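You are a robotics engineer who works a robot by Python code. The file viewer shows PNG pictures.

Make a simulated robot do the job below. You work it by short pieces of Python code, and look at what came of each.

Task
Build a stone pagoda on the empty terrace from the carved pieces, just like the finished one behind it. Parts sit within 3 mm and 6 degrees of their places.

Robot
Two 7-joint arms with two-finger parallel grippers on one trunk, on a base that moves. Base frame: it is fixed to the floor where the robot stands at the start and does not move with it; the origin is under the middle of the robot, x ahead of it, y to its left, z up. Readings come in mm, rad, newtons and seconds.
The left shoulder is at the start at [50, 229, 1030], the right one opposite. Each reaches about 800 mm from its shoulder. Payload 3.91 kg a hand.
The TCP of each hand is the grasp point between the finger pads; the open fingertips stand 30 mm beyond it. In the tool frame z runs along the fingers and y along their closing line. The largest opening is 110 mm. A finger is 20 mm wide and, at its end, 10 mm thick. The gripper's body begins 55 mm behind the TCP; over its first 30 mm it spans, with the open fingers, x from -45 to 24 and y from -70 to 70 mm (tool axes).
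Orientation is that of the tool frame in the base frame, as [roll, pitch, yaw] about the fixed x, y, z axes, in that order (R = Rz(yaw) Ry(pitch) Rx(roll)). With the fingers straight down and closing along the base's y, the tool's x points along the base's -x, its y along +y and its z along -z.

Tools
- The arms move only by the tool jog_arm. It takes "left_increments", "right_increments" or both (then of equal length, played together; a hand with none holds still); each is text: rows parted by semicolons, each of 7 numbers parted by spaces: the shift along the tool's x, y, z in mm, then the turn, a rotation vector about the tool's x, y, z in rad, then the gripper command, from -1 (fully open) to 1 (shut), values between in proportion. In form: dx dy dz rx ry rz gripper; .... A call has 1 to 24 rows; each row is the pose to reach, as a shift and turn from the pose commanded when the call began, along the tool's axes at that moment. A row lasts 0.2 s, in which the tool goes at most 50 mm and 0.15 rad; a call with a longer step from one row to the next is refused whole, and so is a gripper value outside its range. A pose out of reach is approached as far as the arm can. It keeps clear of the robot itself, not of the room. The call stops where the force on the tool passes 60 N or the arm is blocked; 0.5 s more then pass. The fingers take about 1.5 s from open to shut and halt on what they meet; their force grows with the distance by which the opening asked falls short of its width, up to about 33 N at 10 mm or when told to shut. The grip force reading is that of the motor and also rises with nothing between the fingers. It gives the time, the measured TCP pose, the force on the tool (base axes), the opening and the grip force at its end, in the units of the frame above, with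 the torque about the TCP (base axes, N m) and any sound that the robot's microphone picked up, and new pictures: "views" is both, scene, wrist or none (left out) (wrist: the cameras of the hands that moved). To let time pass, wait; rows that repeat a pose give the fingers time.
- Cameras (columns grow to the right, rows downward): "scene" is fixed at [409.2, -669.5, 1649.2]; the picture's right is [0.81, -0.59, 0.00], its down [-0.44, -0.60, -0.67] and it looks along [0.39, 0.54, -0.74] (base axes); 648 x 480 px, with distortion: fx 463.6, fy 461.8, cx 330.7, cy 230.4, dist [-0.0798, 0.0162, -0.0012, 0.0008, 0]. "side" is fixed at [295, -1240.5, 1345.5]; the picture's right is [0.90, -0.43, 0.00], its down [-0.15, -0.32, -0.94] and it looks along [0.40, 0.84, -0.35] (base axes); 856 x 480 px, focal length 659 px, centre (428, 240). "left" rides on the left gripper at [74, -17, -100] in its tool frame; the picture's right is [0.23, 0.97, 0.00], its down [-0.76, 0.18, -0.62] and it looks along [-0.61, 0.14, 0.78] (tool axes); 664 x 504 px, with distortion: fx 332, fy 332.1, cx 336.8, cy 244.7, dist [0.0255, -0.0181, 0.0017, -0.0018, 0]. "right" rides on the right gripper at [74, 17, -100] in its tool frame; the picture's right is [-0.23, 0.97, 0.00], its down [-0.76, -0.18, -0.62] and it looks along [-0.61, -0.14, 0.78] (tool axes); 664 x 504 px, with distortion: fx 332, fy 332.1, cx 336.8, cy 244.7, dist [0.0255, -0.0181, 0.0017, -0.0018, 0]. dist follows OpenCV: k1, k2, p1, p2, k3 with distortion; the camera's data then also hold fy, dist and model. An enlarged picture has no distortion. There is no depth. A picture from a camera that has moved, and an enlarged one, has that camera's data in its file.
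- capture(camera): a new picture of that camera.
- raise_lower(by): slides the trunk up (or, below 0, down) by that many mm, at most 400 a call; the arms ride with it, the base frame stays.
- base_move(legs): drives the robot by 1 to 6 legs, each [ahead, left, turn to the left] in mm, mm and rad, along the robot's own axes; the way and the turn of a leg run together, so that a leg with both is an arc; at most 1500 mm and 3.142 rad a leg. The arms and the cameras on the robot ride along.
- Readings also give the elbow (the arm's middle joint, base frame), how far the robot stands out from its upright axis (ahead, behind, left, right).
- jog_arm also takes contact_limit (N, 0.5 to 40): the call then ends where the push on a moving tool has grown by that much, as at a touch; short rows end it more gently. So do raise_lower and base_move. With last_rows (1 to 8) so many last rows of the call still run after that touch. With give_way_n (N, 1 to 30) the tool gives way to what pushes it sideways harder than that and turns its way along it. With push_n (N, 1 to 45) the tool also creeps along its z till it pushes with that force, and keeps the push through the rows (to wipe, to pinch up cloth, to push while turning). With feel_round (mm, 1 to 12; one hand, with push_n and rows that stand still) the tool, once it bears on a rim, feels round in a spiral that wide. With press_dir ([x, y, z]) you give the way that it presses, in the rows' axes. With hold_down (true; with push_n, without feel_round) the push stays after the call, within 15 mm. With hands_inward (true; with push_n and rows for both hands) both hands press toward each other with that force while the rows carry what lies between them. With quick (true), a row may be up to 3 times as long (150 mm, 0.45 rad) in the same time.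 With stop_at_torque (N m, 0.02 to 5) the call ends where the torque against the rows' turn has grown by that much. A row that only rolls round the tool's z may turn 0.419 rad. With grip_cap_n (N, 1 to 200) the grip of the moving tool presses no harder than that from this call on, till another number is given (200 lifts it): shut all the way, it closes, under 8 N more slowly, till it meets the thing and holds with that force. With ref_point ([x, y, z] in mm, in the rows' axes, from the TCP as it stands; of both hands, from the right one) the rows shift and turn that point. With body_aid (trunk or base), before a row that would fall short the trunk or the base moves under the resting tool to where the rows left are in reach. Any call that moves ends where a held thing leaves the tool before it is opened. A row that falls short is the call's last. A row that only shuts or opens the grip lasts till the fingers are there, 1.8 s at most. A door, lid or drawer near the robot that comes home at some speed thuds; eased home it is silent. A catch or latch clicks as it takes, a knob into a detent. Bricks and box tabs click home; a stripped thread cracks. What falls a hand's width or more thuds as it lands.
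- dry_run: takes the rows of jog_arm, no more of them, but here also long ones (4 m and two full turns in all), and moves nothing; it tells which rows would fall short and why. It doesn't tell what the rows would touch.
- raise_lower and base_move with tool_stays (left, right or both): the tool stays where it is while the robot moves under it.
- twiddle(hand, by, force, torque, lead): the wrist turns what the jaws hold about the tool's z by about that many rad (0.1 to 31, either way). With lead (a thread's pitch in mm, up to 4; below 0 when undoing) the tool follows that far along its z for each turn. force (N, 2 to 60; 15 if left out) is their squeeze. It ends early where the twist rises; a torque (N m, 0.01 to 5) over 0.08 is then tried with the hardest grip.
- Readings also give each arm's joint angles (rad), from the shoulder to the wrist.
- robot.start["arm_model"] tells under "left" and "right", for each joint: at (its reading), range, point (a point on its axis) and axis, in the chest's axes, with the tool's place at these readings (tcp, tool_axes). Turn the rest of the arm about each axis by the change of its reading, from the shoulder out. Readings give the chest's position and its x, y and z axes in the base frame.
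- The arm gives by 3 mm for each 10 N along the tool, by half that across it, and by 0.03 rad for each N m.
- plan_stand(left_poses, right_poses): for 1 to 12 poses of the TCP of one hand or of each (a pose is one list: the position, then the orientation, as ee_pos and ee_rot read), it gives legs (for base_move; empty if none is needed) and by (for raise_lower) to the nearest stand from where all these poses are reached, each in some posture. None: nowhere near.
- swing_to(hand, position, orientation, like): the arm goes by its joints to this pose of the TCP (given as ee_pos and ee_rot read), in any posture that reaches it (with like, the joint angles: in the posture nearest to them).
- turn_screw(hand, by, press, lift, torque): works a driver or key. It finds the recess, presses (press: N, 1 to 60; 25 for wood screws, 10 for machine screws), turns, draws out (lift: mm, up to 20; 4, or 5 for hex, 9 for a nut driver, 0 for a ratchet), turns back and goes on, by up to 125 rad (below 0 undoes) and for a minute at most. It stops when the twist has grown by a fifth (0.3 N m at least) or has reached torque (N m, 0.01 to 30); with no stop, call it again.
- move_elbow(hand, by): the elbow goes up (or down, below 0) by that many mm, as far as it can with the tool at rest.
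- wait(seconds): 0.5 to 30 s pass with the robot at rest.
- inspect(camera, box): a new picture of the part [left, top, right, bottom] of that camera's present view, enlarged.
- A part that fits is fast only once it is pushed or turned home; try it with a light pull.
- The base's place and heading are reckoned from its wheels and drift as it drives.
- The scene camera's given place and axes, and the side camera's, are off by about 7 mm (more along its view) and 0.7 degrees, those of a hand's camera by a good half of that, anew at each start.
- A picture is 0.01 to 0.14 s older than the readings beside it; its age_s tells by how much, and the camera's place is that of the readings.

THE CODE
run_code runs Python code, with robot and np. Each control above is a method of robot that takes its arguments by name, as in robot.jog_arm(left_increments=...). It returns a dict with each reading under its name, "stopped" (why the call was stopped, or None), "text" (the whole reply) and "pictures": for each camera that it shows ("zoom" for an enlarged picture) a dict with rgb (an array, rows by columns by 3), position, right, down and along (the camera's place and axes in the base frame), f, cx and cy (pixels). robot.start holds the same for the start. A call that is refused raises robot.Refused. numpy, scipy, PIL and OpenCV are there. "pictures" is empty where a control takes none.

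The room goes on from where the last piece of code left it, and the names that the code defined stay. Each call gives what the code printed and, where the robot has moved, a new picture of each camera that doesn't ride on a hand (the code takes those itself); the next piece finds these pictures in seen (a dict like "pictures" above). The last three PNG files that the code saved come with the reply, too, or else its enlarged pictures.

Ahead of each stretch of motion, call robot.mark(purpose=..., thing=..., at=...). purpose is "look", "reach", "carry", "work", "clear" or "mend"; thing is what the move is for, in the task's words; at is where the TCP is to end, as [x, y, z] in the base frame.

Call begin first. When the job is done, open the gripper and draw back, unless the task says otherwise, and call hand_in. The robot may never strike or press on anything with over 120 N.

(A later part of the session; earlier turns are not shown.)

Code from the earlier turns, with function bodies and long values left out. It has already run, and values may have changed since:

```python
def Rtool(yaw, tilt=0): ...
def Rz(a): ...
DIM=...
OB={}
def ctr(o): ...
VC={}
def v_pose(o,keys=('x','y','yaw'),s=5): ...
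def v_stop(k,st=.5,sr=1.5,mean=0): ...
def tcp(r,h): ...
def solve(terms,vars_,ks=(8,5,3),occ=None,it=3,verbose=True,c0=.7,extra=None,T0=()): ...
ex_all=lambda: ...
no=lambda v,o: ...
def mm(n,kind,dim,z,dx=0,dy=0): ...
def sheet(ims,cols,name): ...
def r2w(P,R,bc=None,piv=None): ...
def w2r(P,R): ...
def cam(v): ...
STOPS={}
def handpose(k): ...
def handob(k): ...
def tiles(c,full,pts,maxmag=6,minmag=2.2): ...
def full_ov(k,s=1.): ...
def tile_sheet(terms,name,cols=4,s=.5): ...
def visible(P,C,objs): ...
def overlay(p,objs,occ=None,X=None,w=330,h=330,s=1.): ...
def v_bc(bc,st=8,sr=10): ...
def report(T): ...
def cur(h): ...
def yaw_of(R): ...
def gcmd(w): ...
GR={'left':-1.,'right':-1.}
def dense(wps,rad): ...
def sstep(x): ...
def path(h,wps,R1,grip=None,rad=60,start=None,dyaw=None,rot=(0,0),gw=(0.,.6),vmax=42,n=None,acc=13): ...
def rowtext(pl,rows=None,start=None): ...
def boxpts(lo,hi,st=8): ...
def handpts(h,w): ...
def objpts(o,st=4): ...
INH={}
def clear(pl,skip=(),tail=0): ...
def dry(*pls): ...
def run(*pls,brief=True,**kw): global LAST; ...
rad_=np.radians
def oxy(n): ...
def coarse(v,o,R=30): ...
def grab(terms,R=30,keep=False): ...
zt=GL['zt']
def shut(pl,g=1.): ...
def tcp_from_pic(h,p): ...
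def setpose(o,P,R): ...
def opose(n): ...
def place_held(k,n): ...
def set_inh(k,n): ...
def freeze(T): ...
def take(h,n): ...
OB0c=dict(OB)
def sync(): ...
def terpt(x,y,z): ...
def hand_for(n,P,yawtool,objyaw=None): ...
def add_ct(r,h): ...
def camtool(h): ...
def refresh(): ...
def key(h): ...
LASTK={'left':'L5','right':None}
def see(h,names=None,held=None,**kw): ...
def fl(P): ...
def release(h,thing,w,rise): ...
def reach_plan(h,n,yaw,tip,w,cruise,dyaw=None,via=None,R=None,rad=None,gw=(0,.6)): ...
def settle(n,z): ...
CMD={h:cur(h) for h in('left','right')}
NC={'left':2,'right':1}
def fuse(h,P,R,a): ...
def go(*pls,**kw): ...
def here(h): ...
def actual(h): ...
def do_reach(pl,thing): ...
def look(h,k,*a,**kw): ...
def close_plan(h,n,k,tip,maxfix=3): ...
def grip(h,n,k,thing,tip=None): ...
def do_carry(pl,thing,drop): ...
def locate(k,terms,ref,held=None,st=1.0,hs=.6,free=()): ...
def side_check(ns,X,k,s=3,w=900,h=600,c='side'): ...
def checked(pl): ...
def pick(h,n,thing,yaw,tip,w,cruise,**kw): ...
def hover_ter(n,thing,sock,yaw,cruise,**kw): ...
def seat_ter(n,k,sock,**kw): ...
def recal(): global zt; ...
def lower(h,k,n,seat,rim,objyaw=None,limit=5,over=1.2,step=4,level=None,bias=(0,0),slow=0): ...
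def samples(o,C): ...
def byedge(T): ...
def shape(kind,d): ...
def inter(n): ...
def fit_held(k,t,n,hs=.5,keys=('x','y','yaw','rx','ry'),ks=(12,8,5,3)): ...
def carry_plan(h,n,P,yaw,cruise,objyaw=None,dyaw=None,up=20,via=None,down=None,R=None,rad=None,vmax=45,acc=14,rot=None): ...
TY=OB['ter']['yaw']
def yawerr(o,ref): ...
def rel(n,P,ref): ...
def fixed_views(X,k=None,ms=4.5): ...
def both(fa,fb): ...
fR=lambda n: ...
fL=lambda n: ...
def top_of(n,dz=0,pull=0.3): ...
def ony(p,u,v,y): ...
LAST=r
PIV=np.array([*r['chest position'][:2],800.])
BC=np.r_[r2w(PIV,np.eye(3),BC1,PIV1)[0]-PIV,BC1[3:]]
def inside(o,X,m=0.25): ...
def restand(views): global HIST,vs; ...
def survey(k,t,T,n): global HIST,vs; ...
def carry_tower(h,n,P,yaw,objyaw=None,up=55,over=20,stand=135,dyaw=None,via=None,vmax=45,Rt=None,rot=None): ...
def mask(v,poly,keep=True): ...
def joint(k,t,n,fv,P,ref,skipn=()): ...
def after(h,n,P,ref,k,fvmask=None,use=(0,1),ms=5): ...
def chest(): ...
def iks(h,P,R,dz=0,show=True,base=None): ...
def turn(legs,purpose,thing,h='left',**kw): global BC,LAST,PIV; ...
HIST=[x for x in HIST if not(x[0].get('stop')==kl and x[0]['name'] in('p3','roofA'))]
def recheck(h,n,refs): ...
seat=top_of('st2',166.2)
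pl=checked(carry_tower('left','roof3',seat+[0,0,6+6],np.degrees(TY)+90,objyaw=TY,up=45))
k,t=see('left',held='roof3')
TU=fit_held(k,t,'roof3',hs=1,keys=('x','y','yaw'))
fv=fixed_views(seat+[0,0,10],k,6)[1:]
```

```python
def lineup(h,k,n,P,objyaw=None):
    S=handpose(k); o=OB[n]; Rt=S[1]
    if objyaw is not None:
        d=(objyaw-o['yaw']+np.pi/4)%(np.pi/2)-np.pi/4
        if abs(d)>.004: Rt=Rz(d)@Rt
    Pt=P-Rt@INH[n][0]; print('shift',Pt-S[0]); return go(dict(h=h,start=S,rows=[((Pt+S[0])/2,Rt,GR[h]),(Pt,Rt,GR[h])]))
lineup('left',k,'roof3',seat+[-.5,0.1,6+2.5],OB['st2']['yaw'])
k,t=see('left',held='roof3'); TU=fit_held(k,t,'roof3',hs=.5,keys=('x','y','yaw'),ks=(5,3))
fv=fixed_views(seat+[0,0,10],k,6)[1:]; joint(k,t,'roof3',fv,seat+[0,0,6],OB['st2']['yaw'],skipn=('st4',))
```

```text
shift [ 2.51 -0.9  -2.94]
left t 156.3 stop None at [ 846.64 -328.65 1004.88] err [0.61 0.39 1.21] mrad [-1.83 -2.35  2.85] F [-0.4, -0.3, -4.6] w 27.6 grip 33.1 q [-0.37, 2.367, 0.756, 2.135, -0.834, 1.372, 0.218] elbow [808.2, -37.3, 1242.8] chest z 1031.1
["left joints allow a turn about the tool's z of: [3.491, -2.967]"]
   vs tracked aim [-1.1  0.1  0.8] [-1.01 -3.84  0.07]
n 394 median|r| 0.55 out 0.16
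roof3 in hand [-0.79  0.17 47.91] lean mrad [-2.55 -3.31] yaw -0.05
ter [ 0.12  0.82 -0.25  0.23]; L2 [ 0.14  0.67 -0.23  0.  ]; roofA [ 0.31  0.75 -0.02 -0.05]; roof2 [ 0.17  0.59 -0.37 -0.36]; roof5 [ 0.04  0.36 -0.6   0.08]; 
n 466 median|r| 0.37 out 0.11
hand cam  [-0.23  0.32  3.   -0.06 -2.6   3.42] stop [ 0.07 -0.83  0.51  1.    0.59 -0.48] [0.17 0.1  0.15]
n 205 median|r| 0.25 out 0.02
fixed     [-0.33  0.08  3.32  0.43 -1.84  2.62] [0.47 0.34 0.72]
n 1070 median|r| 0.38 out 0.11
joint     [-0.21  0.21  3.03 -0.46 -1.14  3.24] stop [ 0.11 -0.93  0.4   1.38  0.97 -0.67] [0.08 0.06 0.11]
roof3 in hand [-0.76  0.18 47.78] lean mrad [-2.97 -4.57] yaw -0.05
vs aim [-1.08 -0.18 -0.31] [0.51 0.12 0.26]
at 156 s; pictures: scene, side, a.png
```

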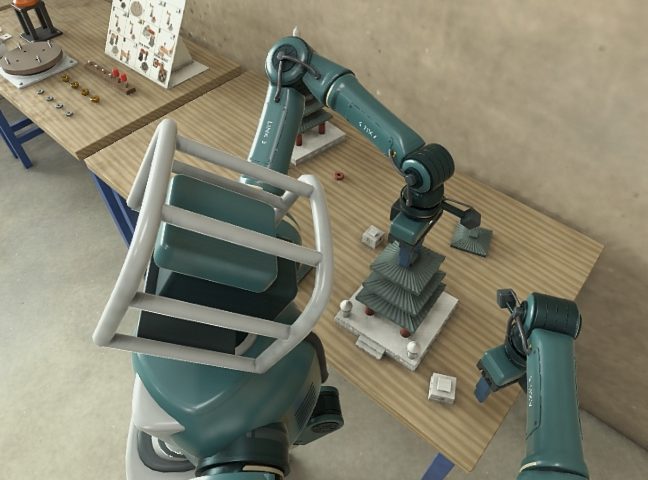

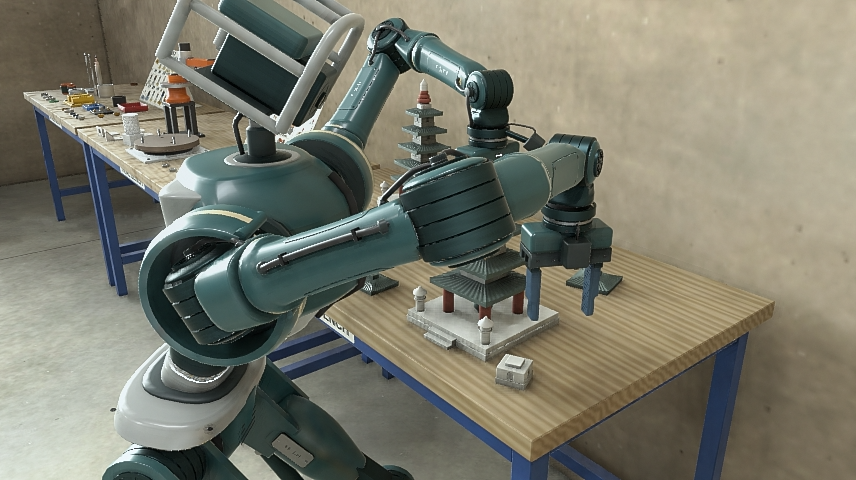

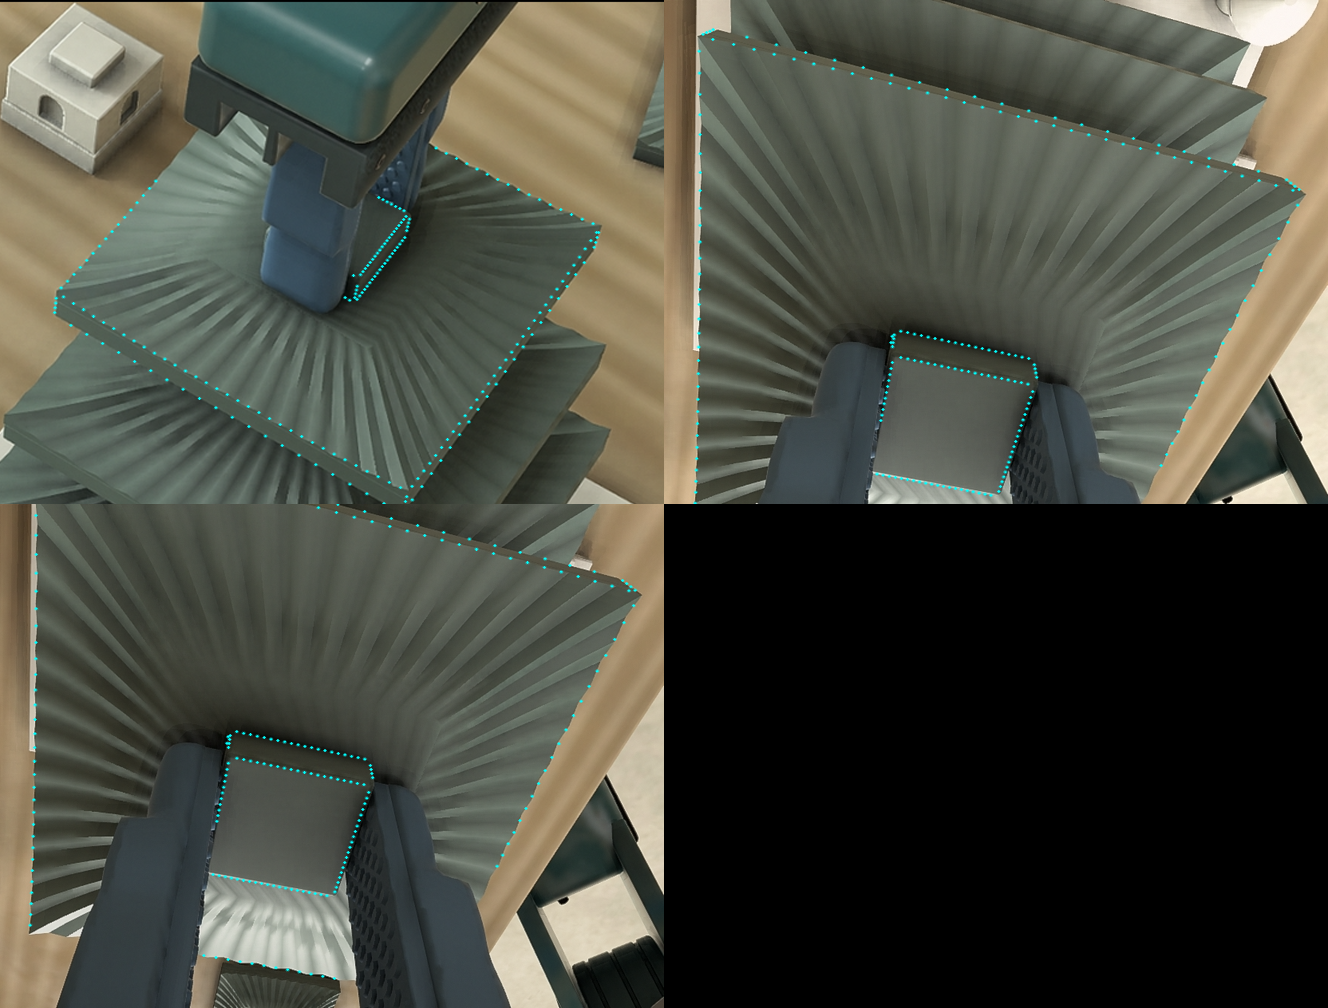

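```python
r=lower('left',k,'roof3',seat,6.3,limit=6,over=1.8,step=2.5,level=False,bias=(-.15,0))
k,t=see('left',held='roof3'); TU=fit_held(k,t,'roof3',hs=.5,keys=('x','y','yaw'),ks=(5,3))
fv=fixed_views(seat+[0,0,10],k,6)[1:]; joint(k,t,'roof3',fv,seat,TY,skipn=('st4',))
assert abs(OB['roof3']['z']-seat[2])<1
release('left','third roof',46,22); settle('roof3',zt+166.1)
recheck('left','roof3',['ter','L2','roofA','roof2','roof5'])
tg=np.r_[oxy('st3'),zt+10+30]
fR=lambda n:path('right',[tg+[0,0,85],tg],Rtool(OB['st3']['yaw']-np.pi),grip=gcmd(68),start=here('right'),rad=[(70,45)],rot=(0,45),n=n)
fL=lambda n:path('left',[here('left')[0]+[50,70,0],[1040,-70,zt+160]],Rtool(rad_(115)),grip=gcmd(42),start=here('left'),rad=60,rot=(30,0),gw=(.3,.8),n=n)
a,b=both(fR,fL)
robot.mark(purpose='reach',thing='third storey',at=fl(tg)); go(a,b)
k,t=see('right'); print([v['name'] for v,o in t]); T=grab(t); survey(k,t,T,'st3')
sheet([full_ov(k)],1,'a.png'); tile_sheet(t,'b.png',3,.66)
```

```text
shift [ 0.06 -0.21 -9.03] turn mrad [0. 0. 0.]
left t 157.8 stop None at [ 846.84 -328.75  995.08] err [0.45 0.36 1.89] mrad [-2.76 -1.18 -1.21] F [-0.1, 0.8, -0.8] w 27.6 grip 32.5 q [-0.386, 2.368, 0.744, 2.149, -0.852, 1.344, 0.223] elbow [816.1, -44.8, 1237.9] chest z 1031.1
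["left joints allow a turn about the tool's z of: [3.491, -2.967]"]
   vs tracked aim [-0.63  0.19  1.58] [-2.25 -1.06 -0.95]
n 391 median|r| 0.5 out 0.15
roof3 in hand [-0.76  0.17 47.86] lean mrad [-2.97 -4.57] yaw -0.05
ter [ 0.47 -0.22  0.4   0.06]; L2 [-0.06 -0.34  0.32  0.  ]; roofA [ 0.16 -0.4  -0.03 -0.19]; roof2 [ 0.72 -0.46  0.26 -0.46]; roof5 [0.36 0.07 0.7  0.08]; 
n 433 median|r| 0.36 out 0.12
hand cam  [ 0.36 -0.45 -0.43 -1.01  0.76  2.93] stop [-0.26  0.27 -1.01  0.1   0.14  0.86] [0.16 0.09 0.13]
n 205 median|r| 0.24 out 0.02
fixed     [ 0.14 -0.72 -0.07 -0.33  0.03  2.87] [0.47 0.34 0.73]
n 1044 median|r| 0.35 out 0.11
joint     [ 0.35 -0.55 -0.47 -1.31  0.12  2.69] stop [-0.27  0.18 -1.08  0.5   0.18  0.73] [0.08 0.05 0.11]
roof3 in hand [-0.74  0.18 47.84] lean mrad [-3.84 -4.13] yaw -0.06
vs aim [-0.5  -0.69  1.08] [ 0.36  2.06 -0.04]
left t 159.6 stop None at [ 847.53 -328.86 1017.38] err [0.07 0.08 1.88] mrad [-1.58  0.18 -0.95] F [-0.7, -0.5, 0.9] w 45.3 grip 0.1 q [-0.353, 2.372, 0.764, 2.108, -0.808, 1.4, 0.202] elbow [807.3, -38.5, 1246.1] chest z 1031.0
["left joints allow a turn about the tool's z of: [3.491, -2.967]"]
   vs tracked aim [0.07 0.08 1.88] [-1.58  0.18 -0.95]
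ter [1.39 0.26 0.24 0.08]; L2 [0.75 0.12 0.03 0.  ]; roofA [ 0.88  0.17 -0.02 -0.08]; roof2 [ 1.3   0.09  0.49 -0.39]; roof5 [1.25 0.25 0.59 0.05]; roof3 [ 0.97  0.38  0.48 -0.01]; 
n 1144 median|r| 0.34 out 0.11
roof3 stands at [  0.16  -0.73 166.1    0.     0.     2.86] stop [-1.19 -0.58 -0.87  1.65 -0.17  0.29]
right 12 rows; near: {'fing-table': (10.0, 11), 'fing-st3': (11.1, 11), 'fing-ter': (21.1, 11), 'fing-L2': (28.2, 10), 'body-L2': (36.6, 11)}
left 12 rows; near: {'fing-roof3': (12.5, 1.5), 'fing-st2': (32.0, 1.5)}
hands apart 268.0
right t 162.3 stop None at [ 795.95 -513.73  820.01] err [ 0.16 -0.83 -1.  ] mrad [ 3.26 -2.93  4.35] F [-0.1, -0.3, 0.2] w 67.9 grip 0.0 q [1.946, 0.113, -2.04, 1.745, -1.241, 1.112, 0.229] elbow [615.6, -720.5, 1134.9] chest z 1032.3
left t 162.3 stop None at [1040.28  -69.44  942.19] err [0.28 0.56 1.17] mrad [ 0.54 -0.72 -4.96] F [-0.3, -1.0, 0.6] w 42.3 grip 0.0 q [-0.07, 1.651, 0.305, 1.642, -1.471, 1.799, -0.485] elbow [800.0, 83.3, 1061.1] chest z 1032.3
["left joints allow a turn about the tool's z of: [2.443, -3.491]", "right joints allow a turn about the tool's z of: [3.316, -3.142]"]
   vs tracked aim [ 0.16 -0.83 -1.  ] [ 3.26 -2.93  4.35]
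   vs tracked aim [0.28 0.56 1.17] [ 0.54 -0.72 -4.96]
['ter', 'L2', 'st3']
ter [-3.27  1.96  0.02  0.35]; L2 [-2.39  1.14  0.94  0.  ]; st3 [-1.66  1.09  1.48  0.07]; 
n 303 median|r| 0.58 out 0.06
stop [ 1.74 -1.   -1.31 -0.42  0.35 -0.33]
{(0, '+x'): (20, -1.4), (0, '+y'): (20, -0.3), (0, '-x'): (20, 0.9), (0, '-y'): (19, -0.1), (2, '+x'): (20, 0.0), (4, '+x'): (20, 0.4), (4, '+y'): (17, -1.1), (4, '-x'): (19, -0.6), (4, '-y'): (19, -1.3)}
st3 in hand [ 0.57 -0.72 39.32] lean mrad [1.99 0.76] yaw -0.26
at 162 s; pictures: scene, side, a.png, b.png
```

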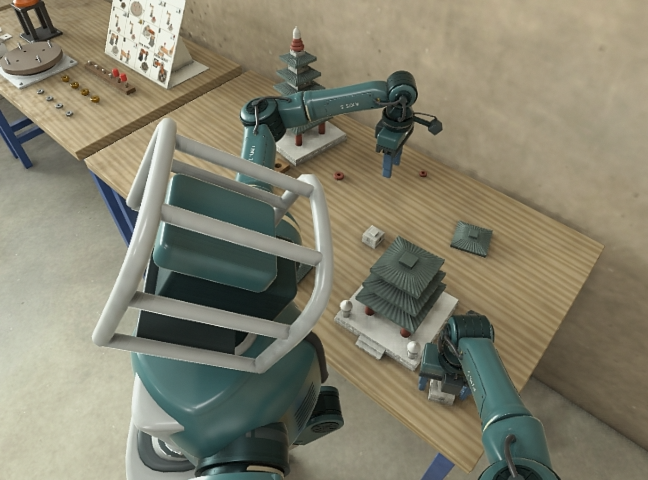

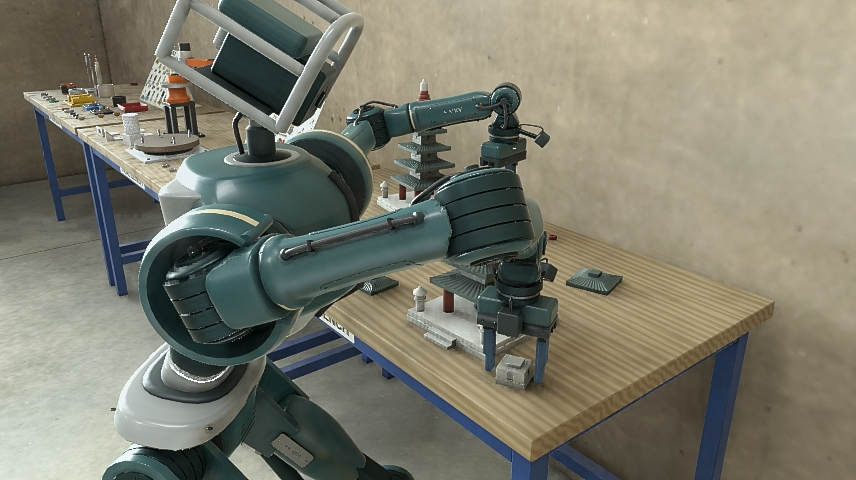

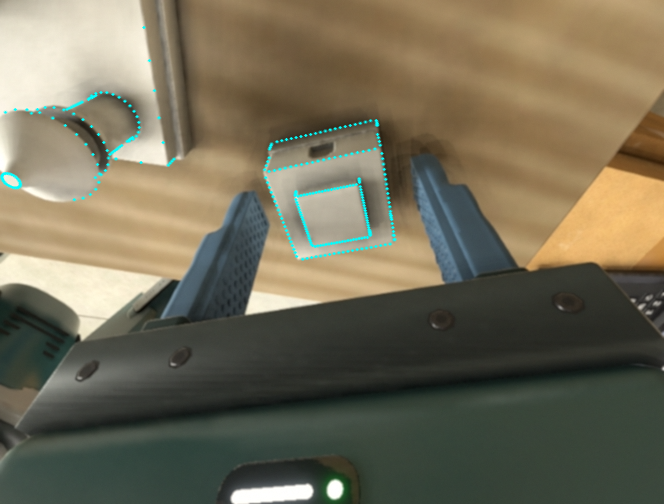

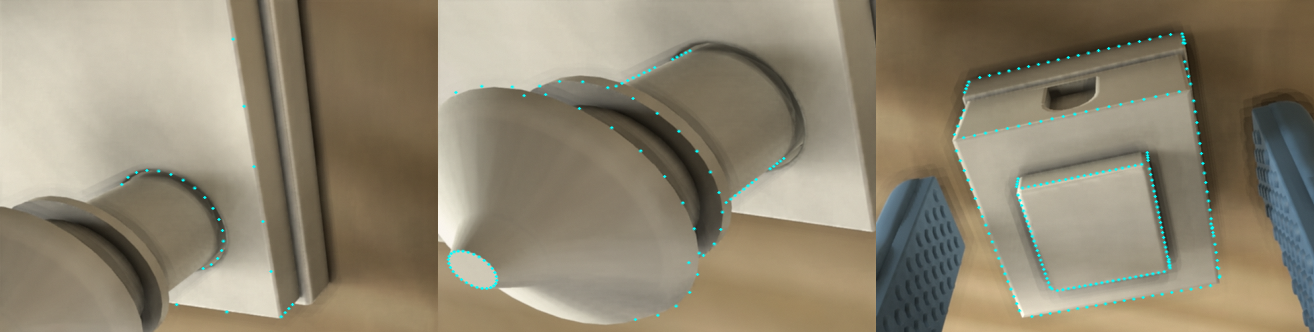

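```python
INH['st3'][0][1]+=.8
grip('right','st3',k,'third storey',tip=4.)
k,t=see('right',['st3'],held='st3'); TU=fit_held(k,t,'st3',hs=1,keys=('x','y','yaw')); byedge(TU); k0=k
seat=top_of('roof3',183.3,pull=.35); print(seat-terpt(0,0,0))
pl=checked(carry_tower('right','st3',seat+[0,0,9+7],np.degrees(TY)-180,objyaw=TY,up=115,over=16,stand=125))
r=do_carry(pl,'third storey',16)
k,t=see('right',held='st3'); print([v['name'] for v,o in t]); TU=fit_held(k,t,'st3',hs=2,keys=('x','y','yaw')); byedge(TU)
fv=fixed_views(seat+[0,0,20],k,6)
sheet([full_ov(k),STOPS[k0]['full']['rgb']]+[overlay(cam(v),[OB['st3'],OB['roof3']],v['occ'],seat+[0,0,20],664,504,1.3) for v in fv],2,'b.png')
```

```text
line-up [0.   0.   5.32] 0
right t 163.6 stop None at [ 793.95 -514.24  816.41] err [-1.93 -0.93  1.22] mrad [-3.21  1.06  0.17] F [1.0, 0.4, -0.3] w 45.3 grip 32.9 q [1.936, 0.11, -2.047, 1.744, -1.25, 1.107, 0.232] elbow [614.4, -721.6, 1135.0] chest z 1032.3
["right joints allow a turn about the tool's z of: [3.316, -3.142]"]
   vs tracked aim [-1.93 -0.93  1.22] [-3.21  1.06  0.17]
n 185 median|r| 0.61 out 0.1
st3 in hand [ 0.6  -0.71 34.  ] lean mrad [1.99 0.76] yaw -0.38
{(0, '+x'): (20, -1.4), (0, '+y'): (7, -0.1), (0, '-x'): (20, 1.3), (0, '-y'): (12, 1.1), (1, '+x'): (6, -0.3), (2, '+x'): (20, 0.3), (4, '+x'): (20, 0.2), (4, '+y'): (15, -1.4), (4, '-x'): (19, -0.4), (4, '-y'): (20, -0.6)}
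[  0.15  -0.61 183.3 ]
right 12 rows; near: {'held-roof3': (7.6, 11), 'held-table': (7.7, 0), 'fing-table': (11.8, 0), 'fing-roof3': (14.8, 11), 'held-st2': (27.0, 11), 'fing-ter': (28.5, 0), 'fing-st2': (31.8, 11), 'fing-L2': (34.1, 1), 'held-ter': (36.4, 0.5), 'body-L2': (38.5, 0), 'held-L2': (38.9, 2)}
Traceback (most recent call last):
  File "code80", line 6, in <module>
    pl=checked(carry_tower('right','st3',seat+[0,0,9+7],np.degrees(TY)-180,objyaw=TY,up=115,over=16,stand=125))
  File "code41", line 3, in checked
    r=robot.dry_run(**{pl['h']+'_increments':rowtext(pl,pl['rows'][-24:])}); assert r['text'].startswith('every row is in reach'),r['text']; return pl
                                                                                    ~~~~~~~~~~~~~~~~~~~~^^^^^^^^^^^^^^^^^^^^^^^^^
AssertionError: right hand would fall short: row 11, 12 (row 11: the arm would meet the robot's body; short by 6.0 mm and 0.0 rad; another posture of the arm reaches the last pose; with body_aid the robot looks for a place from which the rows are in reach)
at 164 s; pictures: scene, side, 657_zoom.png
```

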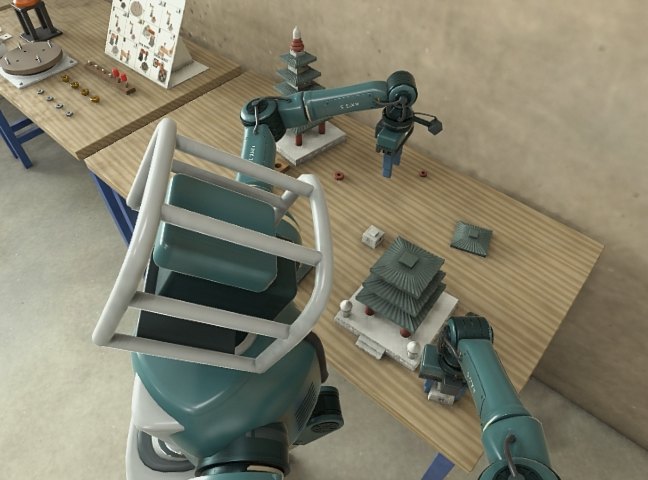

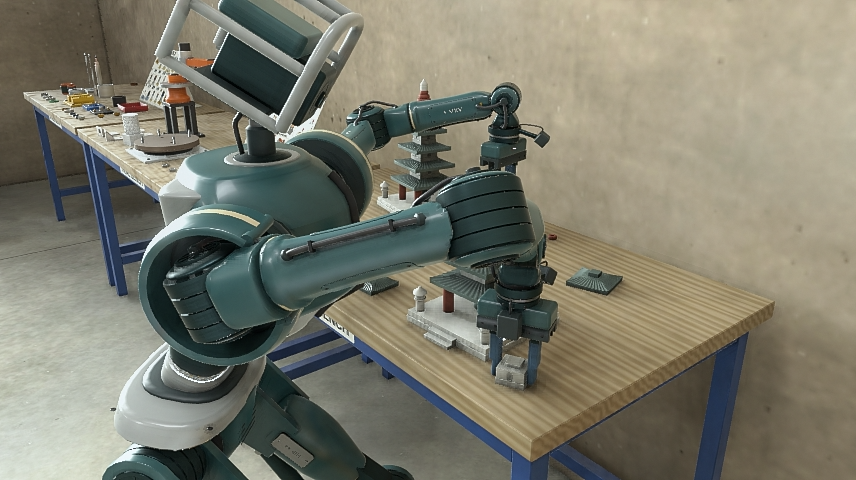

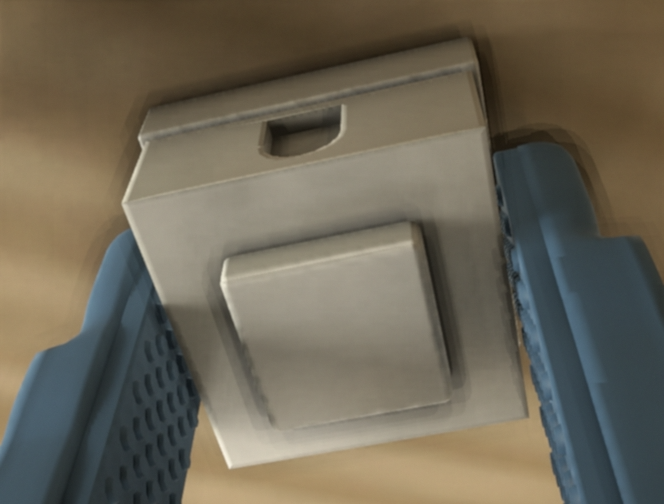

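```python
Pt,Rt=hand_for('st3',seat+[0,0,9+7],TY-np.pi,TY); hd=LAST['robot x, y, heading'][2]; c=LAST['chest position']
for d in(10,12,15):
    b=(c[0],c[1],hd+rad_(d)); s=iks('right',Pt,Rt,0,False,b); s2=iks('left',np.r_[oxy('roof4'),zt+48],Rtool(rad_(120)),0,False,b); s3=iks('left',np.r_[oxy('roof4'),zt+100],Rtool(rad_(120)),0,False,b)
    print(d,[(round(np.degrees(a)),round(q[1],2),round(q[5],2)) for a,q,m in s],len(s2) and s2[0][1][3],len(s3) and s3[0][1][3])
S=here('right'); pl=path('right',[S[0]+[0,0,22]],S[1],start=S)
robot.mark(purpose='carry',thing='third storey',at=fl(S[0]+[0,0,22])); go(pl)
_turn=turn
robot.mark(purpose='carry',thing='third storey',at=fl(tcp(LAST,'right')[0]))
r=robot.base_move(legs=[[0,0,float(rad_(13))]],tool_stays='both'); LAST=r; print(r['text'])
b_,p_=BC,PIV; PIV=np.array([*r['chest position'][:2],800.]); BC=np.r_[r2w(PIV,np.eye(3),b_,p_)[0]-PIV,b_[3:]]
for hh in('left','right'): CMD[hh]=cur(hh); NC[hh]=1; LASTK[hh]=None
kl,tl=see('left'); kr,tr=see('right',held='st3'); print([v['name'] for v,o in tl],[v['name'] for v,o in tr])
restand([(kl,[x for x in tl if x[0]['name'] in('ter','roof4','st4','ring1','ring2','ring3')]),(kr,[x for x in tr if x[0]['name'] in('ter','L2')])])
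TU=fit_held(kr,tr,'st3',hs=2,keys=('x','y','yaw'))
sheet([full_ov(kl),full_ov(kr)],2,'a.png')
pl=carry_tower('right','st3',seat+[0,0,9+7],np.degrees(TY)-180,objyaw=TY,up=100,over=16,stand=125); dry(pl)
```

```text
10 [(10, np.float64(-0.39), np.float64(1.28)), (20, np.float64(-0.33), np.float64(1.31)), (30, np.float64(-0.28), np.float64(1.35)), (40, np.float64(-0.24), np.float64(1.41)), (50, np.float64(-0.22), np.float64(1.48)), (60, np.float64(-0.2), np.float64(1.56)), (70, np.float64(-0.19), np.float64(1.65)), (80, np.float64(-0.2), np.float64(1.74)), (90, np.float64(-0.22), np.float64(1.84)), (100, np.float64(-0.25), np.float64(1.94))] 0.8603726090610974 0.8500096844329463
12 [(10, np.float64(-0.36), np.float64(1.27)), (20, np.float64(-0.3), np.float64(1.29)), (30, np.float64(-0.25), np.float64(1.34)), (40, np.float64(-0.21), np.float64(1.4)), (50, np.float64(-0.18), np.float64(1.47)), (60, np.float64(-0.16), np.float64(1.55)), (70, np.float64(-0.15), np.float64(1.64)), (80, np.float64(-0.16), np.float64(1.74)), (90, np.float64(-0.18), np.float64(1.84)), (100, np.float64(-0.21), np.float64(1.94))] 0.7854024811687483 0.7740420285175457
15 [(0, np.float64(-0.4), np.float64(1.23)), (10, np.float64(-0.32), np.float64(1.24)), (20, np.float64(-0.25), np.float64(1.27)), (30, np.float64(-0.2), np.float64(1.32)), (40, np.float64(-0.15), np.float64(1.38)), (50, np.float64(-0.12), np.float64(1.45)), (60, np.float64(-0.1), np.float64(1.54)), (70, np.float64(-0.09), np.float64(1.63)), (80, np.float64(-0.1), np.float64(1.73)), (90, np.float64(-0.12), np.float64(1.84)), (100, np.float64(-0.15), np.float64(1.95))] 0.6517631281247821 0.6377992713896125
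right t 164.6 stop None at [ 796.54 -513.34  837.91] err [1.31 0.28 0.31] mrad [-2.77  1.48  0.12] F [0.2, -0.8, -0.9] w 45.3 grip 32.7 q [1.969, 0.122, -2.011, 1.74, -1.211, 1.15, 0.215] elbow [610.1, -717.2, 1143.9] chest z 1032.3
["right joints allow a turn about the tool's z of: [3.316, -3.142]"]
   vs tracked aim [1.31 0.28 0.31] [-2.77  1.48  0.12]
t: 167.2
left_ee_pos: [1042.4, -74.2, 941.8]
left_ee_rot: [3.14, -0.001, -1.13]
left_contact_force: [-0.2, 0.4, 0.1]
left_wrist_torque: [-0.01, 0.01, -0.03]
left_gripper_width: 42.3
left_finger_force: 0.0
left_joint angles: [-0.661, 2.182, 0.536, 1.463, -1.072, 1.421, -0.597]
left_elbow: [772.8, 61.1, 1166.9]
right_ee_pos: [798.2, -516.2, 837.7]
right_ee_rot: [3.139, 0.001, 0.678]
right_contact_force: [0.3, -0.2, -0.8]
right_wrist_torque: [0.0, 0.0, -0.02]
right_gripper_width: 45.3
right_finger_force: 32.8
right_joint angles: [2.049, 0.377, -2.11, 1.958, -1.257, 1.107, 0.379]
right_elbow: [647.8, -741.6, 1156.7]
trunk travel left (down, up): [-250.0, 253.0]
robot x, y, heading: [453.1, -332.3, -0.327]
stands out: [563.0, 295.0, 545.0, 393.0]
chest position: [453.8, -331.5, 1030.1]
chest axes: [[0.9466, -0.3223, -0.0001], [0.3223, 0.9466, 0.0001], [0.0001, -0.0001, 1.0]]
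['mast', 'ring1', 'st4', 'roof5'] ['ter', 'L2', 'st3']
ring1 [ 0.47  0.88 -0.25  0.  ]; st4 [ 0.64  1.53 -0.37  0.01]; 
ter [-2.37  1.29 -0.15  0.33]; L2 [-2.16  1.39  0.08  0.  ]; 
n 395 median|r| 0.47 out 0.11
n 416 median|r| 0.44 out 0.08
L56 ring1 78 0.26 0.23 | L56 st4 236 0.47 0.04 | R57 ter 26 0.76 0.19 | R57 L2 76 0.6 0.18 | 
BC [-0.87  2.73  0.44  0.73  0.22  1.77] [0.51 0.65 0.26 0.37 0.37 0.93] [array([-1.25, -0.13,  0.55,  0.59,  1.25, -0.84]), array([ 1.25,  0.14, -0.14, -0.28,  0.31, -0.25])]
n 183 median|r| 0.52 out 0.1
st3 in hand [ 0.58 -0.73 33.89] lean mrad [1.99 0.76] yaw -0.08
right 11 rows; near: {'held-roof3': (7.6, 10), 'fing-roof3': (14.7, 10), 'held-st2': (27.0, 10), 'held-table': (30.6, 0), 'fing-st2': (31.7, 10), 'fing-L2': (33.0, 0), 'fing-table': (34.5, 0), 'fing-ter': (36.1, 0), 'held-ter': (37.2, 0), 'held-L2': (39.3, 1)}
every row is in reach
at 167 s; pictures: scene, side, a.png
```

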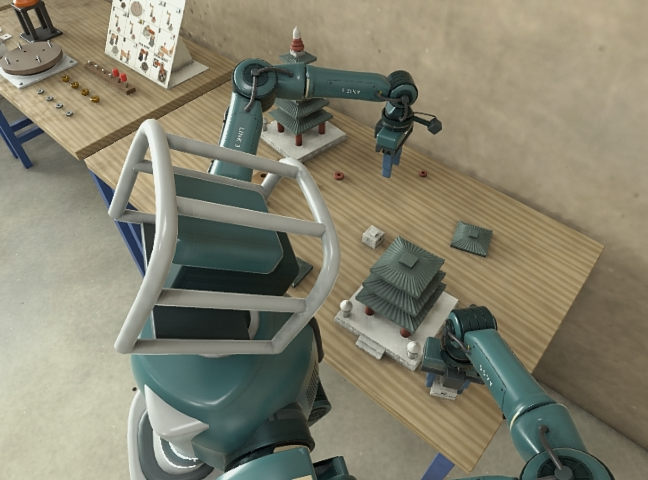

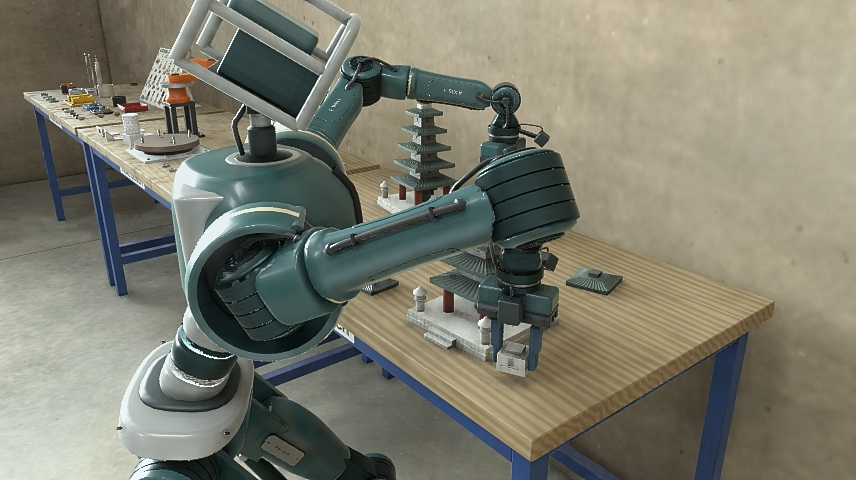

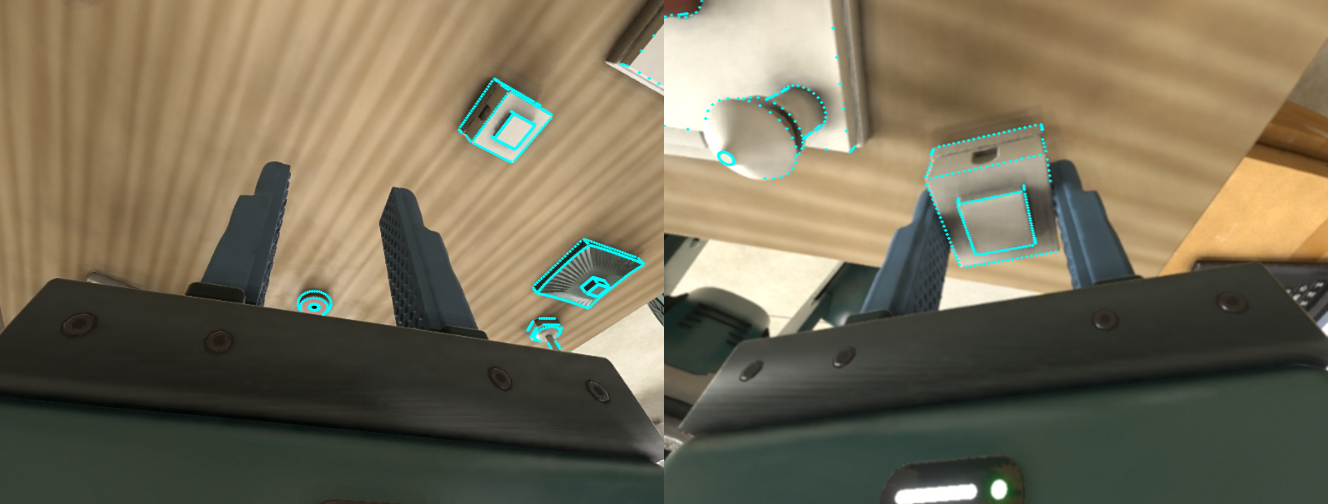

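```python
HIST=[x for x in HIST if x[0].get('name') not in('L2','L1') or x[1] is OB0c[x[0]['name']]]
r=do_carry(pl,'third storey',16)
k,t=see('right',held='st3'); print([v['name'] for v,o in t]); TU=fit_held(k,t,'st3',hs=2,keys=('x','y','yaw')); byedge(TU)
fv=fixed_views(seat+[0,0,20],k,6)
sheet([full_ov(k),STOPS[k0]['full']['rgb']]+[overlay(cam(v),[OB['st3'],OB['roof3']],v['occ'],seat+[0,0,20],664,504,1.3) for v in fv],2,'b.png')
```

```text
right t 169.8 stop None at [ 844.38 -329.04 1014.25] err [-1.65  0.47  0.05] mrad [ 1.74  1.56 -0.18] F [0.0, -0.5, -1.2] w 45.3 grip 32.6 q [2.286, -0.152, -1.833, 1.312, -0.785, 1.452, 0.698] elbow [669.3, -580.4, 1226.0] chest z 1029.0
["right joints allow a turn about the tool's z of: [2.443, -3.84]"]
   vs tracked aim [-1.65  0.47  0.05] [ 1.74  1.56 -0.18]
['ter', 'L2', 'mast', 'st3', 'roofA', 'roof2', 'roof3', 'roof5']
n 195 median|r| 0.55 out 0.12
st3 in hand [ 0.43 -0.74 34.2 ] lean mrad [1.99 0.76] yaw -0.27
{(0, '+x'): (20, 0.5), (0, '+y'): (7, -1.0), (0, '-x'): (20, 1.3), (0, '-y'): (20, 1.7), (2, '+x'): (20, -0.6), (4, '+x'): (16, 0.0), (4, '+y'): (17, -1.0), (4, '-x'): (20, -0.5), (4, '-y'): (20, -0.7), (5, '+x'): (8, 1.0)}
at 170 s; pictures: scene, side, b.png
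```

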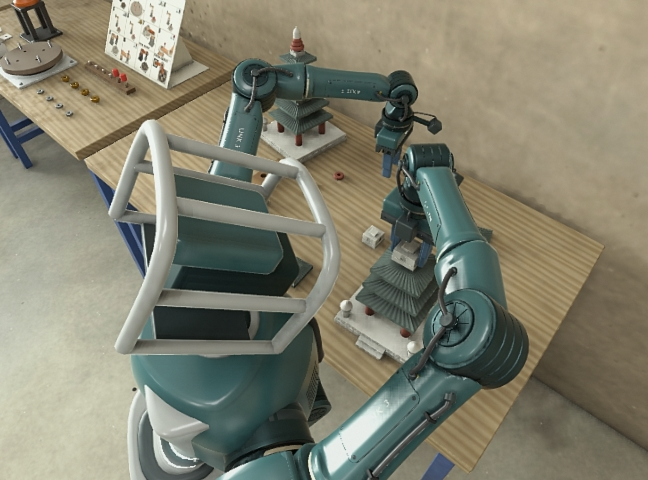

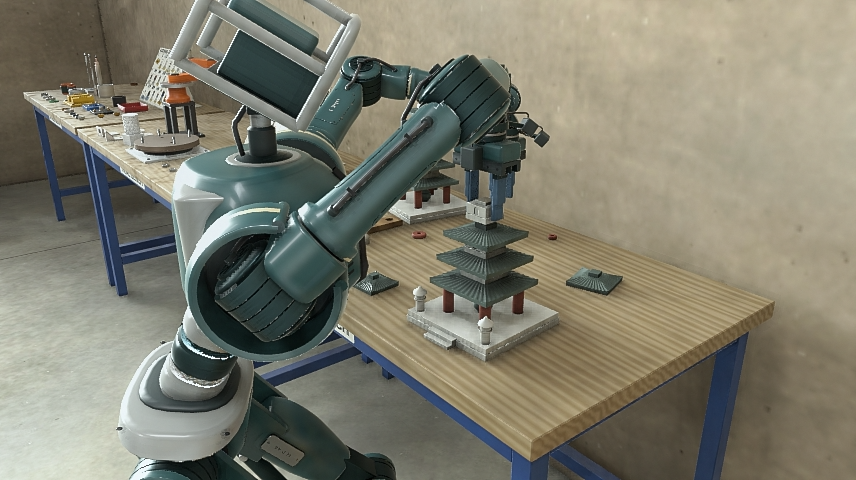

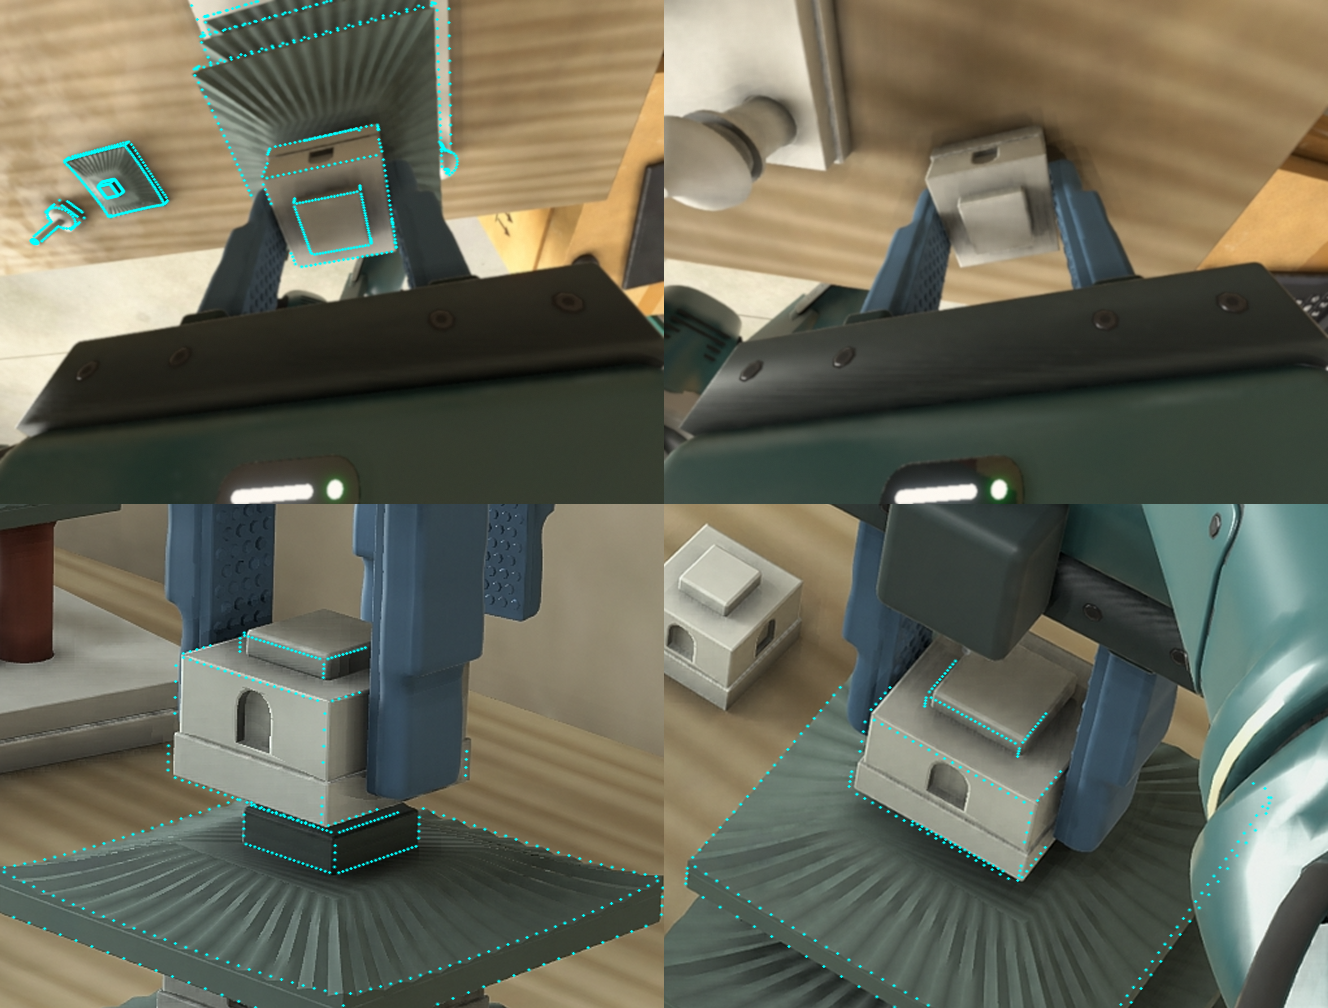

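```python
def tower_fit(ns,k=None,use=(0,1),zs=(70,130,190),keys=('x','y','z','yaw')):
    V=[]
    for z in zs: V+=[fixed_views(terpt(0,0,z),k,6)[i] for i in use]
    vv=[]
    for n in ns: vv+=v_pose(OB[n],keys,.6)
    TU,sd=solve([(v,OB[n]) for v in V for n in ns],vv,ks=(4,3),it=2)
    for n in ns: print('  ',n,rel(n,terpt(0,0,0),TY))
    return V
V=tower_fit(['roofA','st1','roof2','st2','roof3'],k)
seat=top_of('roof3',OB['roof3']['z']-zt+17.2,pull=.3); print(seat-terpt(0,0,0))
joint(k,t,'st3',fv,seat+[0,0,9],OB['roof3']['yaw'],skipn=('mast','roof5','L2'))
```

```text
n 2225 median|r| 0.33 out 0.08
   roofA [ 0.24  0.38 75.94  0.    0.    2.95]
   st1 [ 0.5   0.03 92.91  0.    0.   -4.78]
   roof2 [  0.35  -0.51 120.82   0.     0.    -4.99]
   st2 [ -0.12  -0.43 137.81   0.     0.    -1.88]
   roof3 [  0.44  -0.88 165.75   0.     0.     1.77]
[  0.31  -0.62 182.95]
ter [-0.98  0.25  0.15  0.21]; roofA [-1.56  0.3  -0.01  0.17]; roof2 [-1.56  0.42  0.    0.2 ]; roof3 [-0.81  0.64 -0.34  0.17]; 
n 179 median|r| 0.75 out 0.26
hand cam  [-2.85 -0.25  7.04  3.65 -0.99 -7.81] stop [ 0.89 -0.63  0.2   1.78 -4.1  -2.67] [0.1  0.1  0.21]
n 247 median|r| 0.34 out 0.03
fixed     [-2.74 -0.07  7.08  2.79  2.86 -8.08] [0.11 0.12 0.1 ]
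n 631 median|r| 0.41 out 0.1
joint     [-2.46  0.17  6.96  7.2   0.68 -9.  ] stop [ 1.47 -0.41  0.21  0.28 -1.06 -1.75] [0.07 0.08 0.07]
st3 in hand [ 0.42 -1.   34.3 ] lean mrad [-0.78  5.21] yaw -0.39
vs aim [-1.18 -0.36 -0.01] [ 1.27  1.28 -1.66]
at 170 s; pictures: a.png
```

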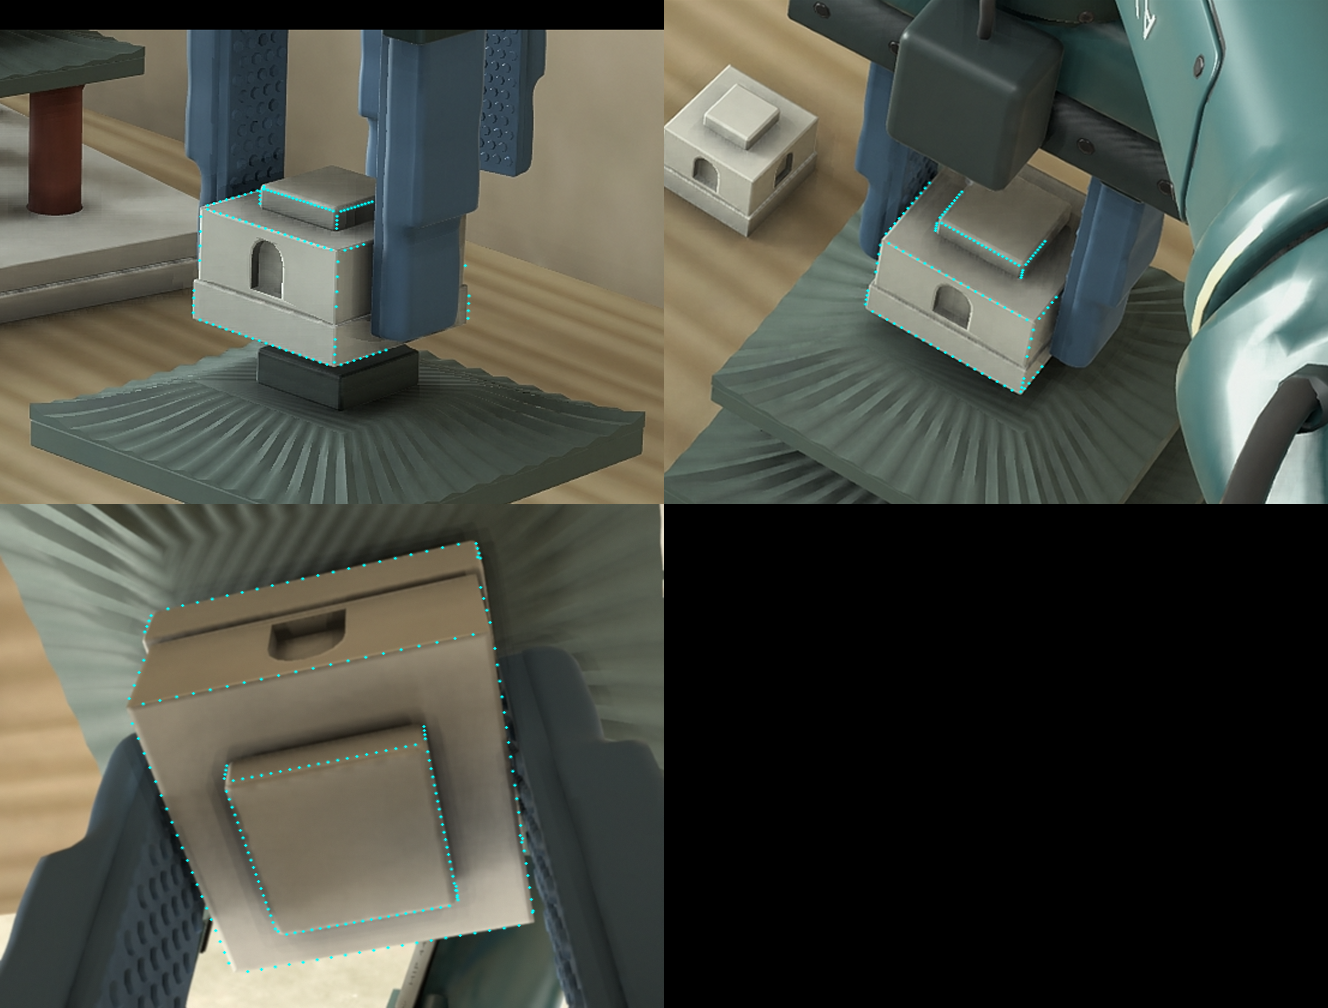

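```python
def fixed_fit(k,n,P,ref,use=(0,1),dz=15):
    o=OB[n]; fv=[fixed_views(P+[0,0,dz],k,6)[i] for i in use]
    TU,sd=solve([(v,o) for v in fv],v_pose(o,('x','y','z'),1.5)+[(o,a,None,.004,lambda v,oo:oo is o) for a in(('rx','ry') if o['kind'] in('ring','fin') else ('yaw','rx','ry'))],ks=(9,6,3)); print('fixed    ',rel(n,P,ref),sd[:3]); set_inh(k,n)
    sheet([overlay(cam(v),[o],v['occ'],ctr(o),664,504,1.6) for v in fv],2,'a.png')
o=OB['st3']; o['x']-=.2; o['y']-=.17; set_inh(k,'st3')
lineup('right',k,'st3',seat+[-.3,0,9+2.5],OB['roof3']['yaw'])
k,t=see('right',['st3'],held='st3'); fixed_fit(k,'st3',seat+[0,0,9],OB['roof3']['yaw'])
assert np.hypot(*(opose('st3')[0]-seat)[:2])<1.5 and o['z']-seat[2]>9.5
r=lower('right',k,'st3',seat,9,limit=5,over=1.5,step=3,level=False)
k,t=see('right',['st3'],held='st3'); fixed_fit(k,'st3',seat,TY)
```

```text
st3 in hand [ 0.18 -0.89 34.3 ] lean mrad [-0.78  5.21] yaw -0.39
shift [ 2.36  0.   -4.46]
right t 170.7 stop None at [ 847.68 -329.93 1010.85] err [ 1.29 -0.3   1.09] mrad [0.92 2.   3.58] F [0.1, -0.5, -1.7] w 45.3 grip 33.0 q [2.276, -0.157, -1.838, 1.304, -0.792, 1.45, 0.684] elbow [669.2, -573.7, 1219.9] chest z 1029.0
["right joints allow a turn about the tool's z of: [2.443, -3.84]"]
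   vs tracked aim [ 0.11 -0.66  1.07] [2.19 3.28 1.91]
n 243 median|r| 0.36 out 0.05
fixed     [0.71 0.43 3.15 6.28 3.72 1.51] [0.11 0.13 0.1 ]
st3 in hand [ 0.96 -0.42 33.52] lean mrad [2.68 3.83] yaw -0.4
shift [ -0.71  -0.43 -12.15] turn mrad [0. 0. 0.]
right t 172.1 stop None at [ 847.68 -330.02  998.75] err [ 1.87 -0.56  2.77] mrad [ 0.02 -3.14 -0.04] F [0.0, 0.1, 2.3] w 45.3 grip 32.8 q [2.262, -0.155, -1.848, 1.332, -0.808, 1.419, 0.698] elbow [674.0, -578.7, 1219.2] chest z 1029.1
["right joints allow a turn about the tool's z of: [2.443, -3.84]"]
   vs tracked aim [ 0.77 -0.07  2.27] [ 2.   -2.89 -0.73]
n 245 median|r| 0.33 out 0.04
fixed     [ 0.5  -0.46  0.07  3.88  1.31  2.4 ] [0.12 0.13 0.1 ]
st3 in hand [ 1.18  0.02 34.58] lean mrad [3.56 3.6 ] yaw -0.43
at 172 s; pictures: scene, side, a.png
```

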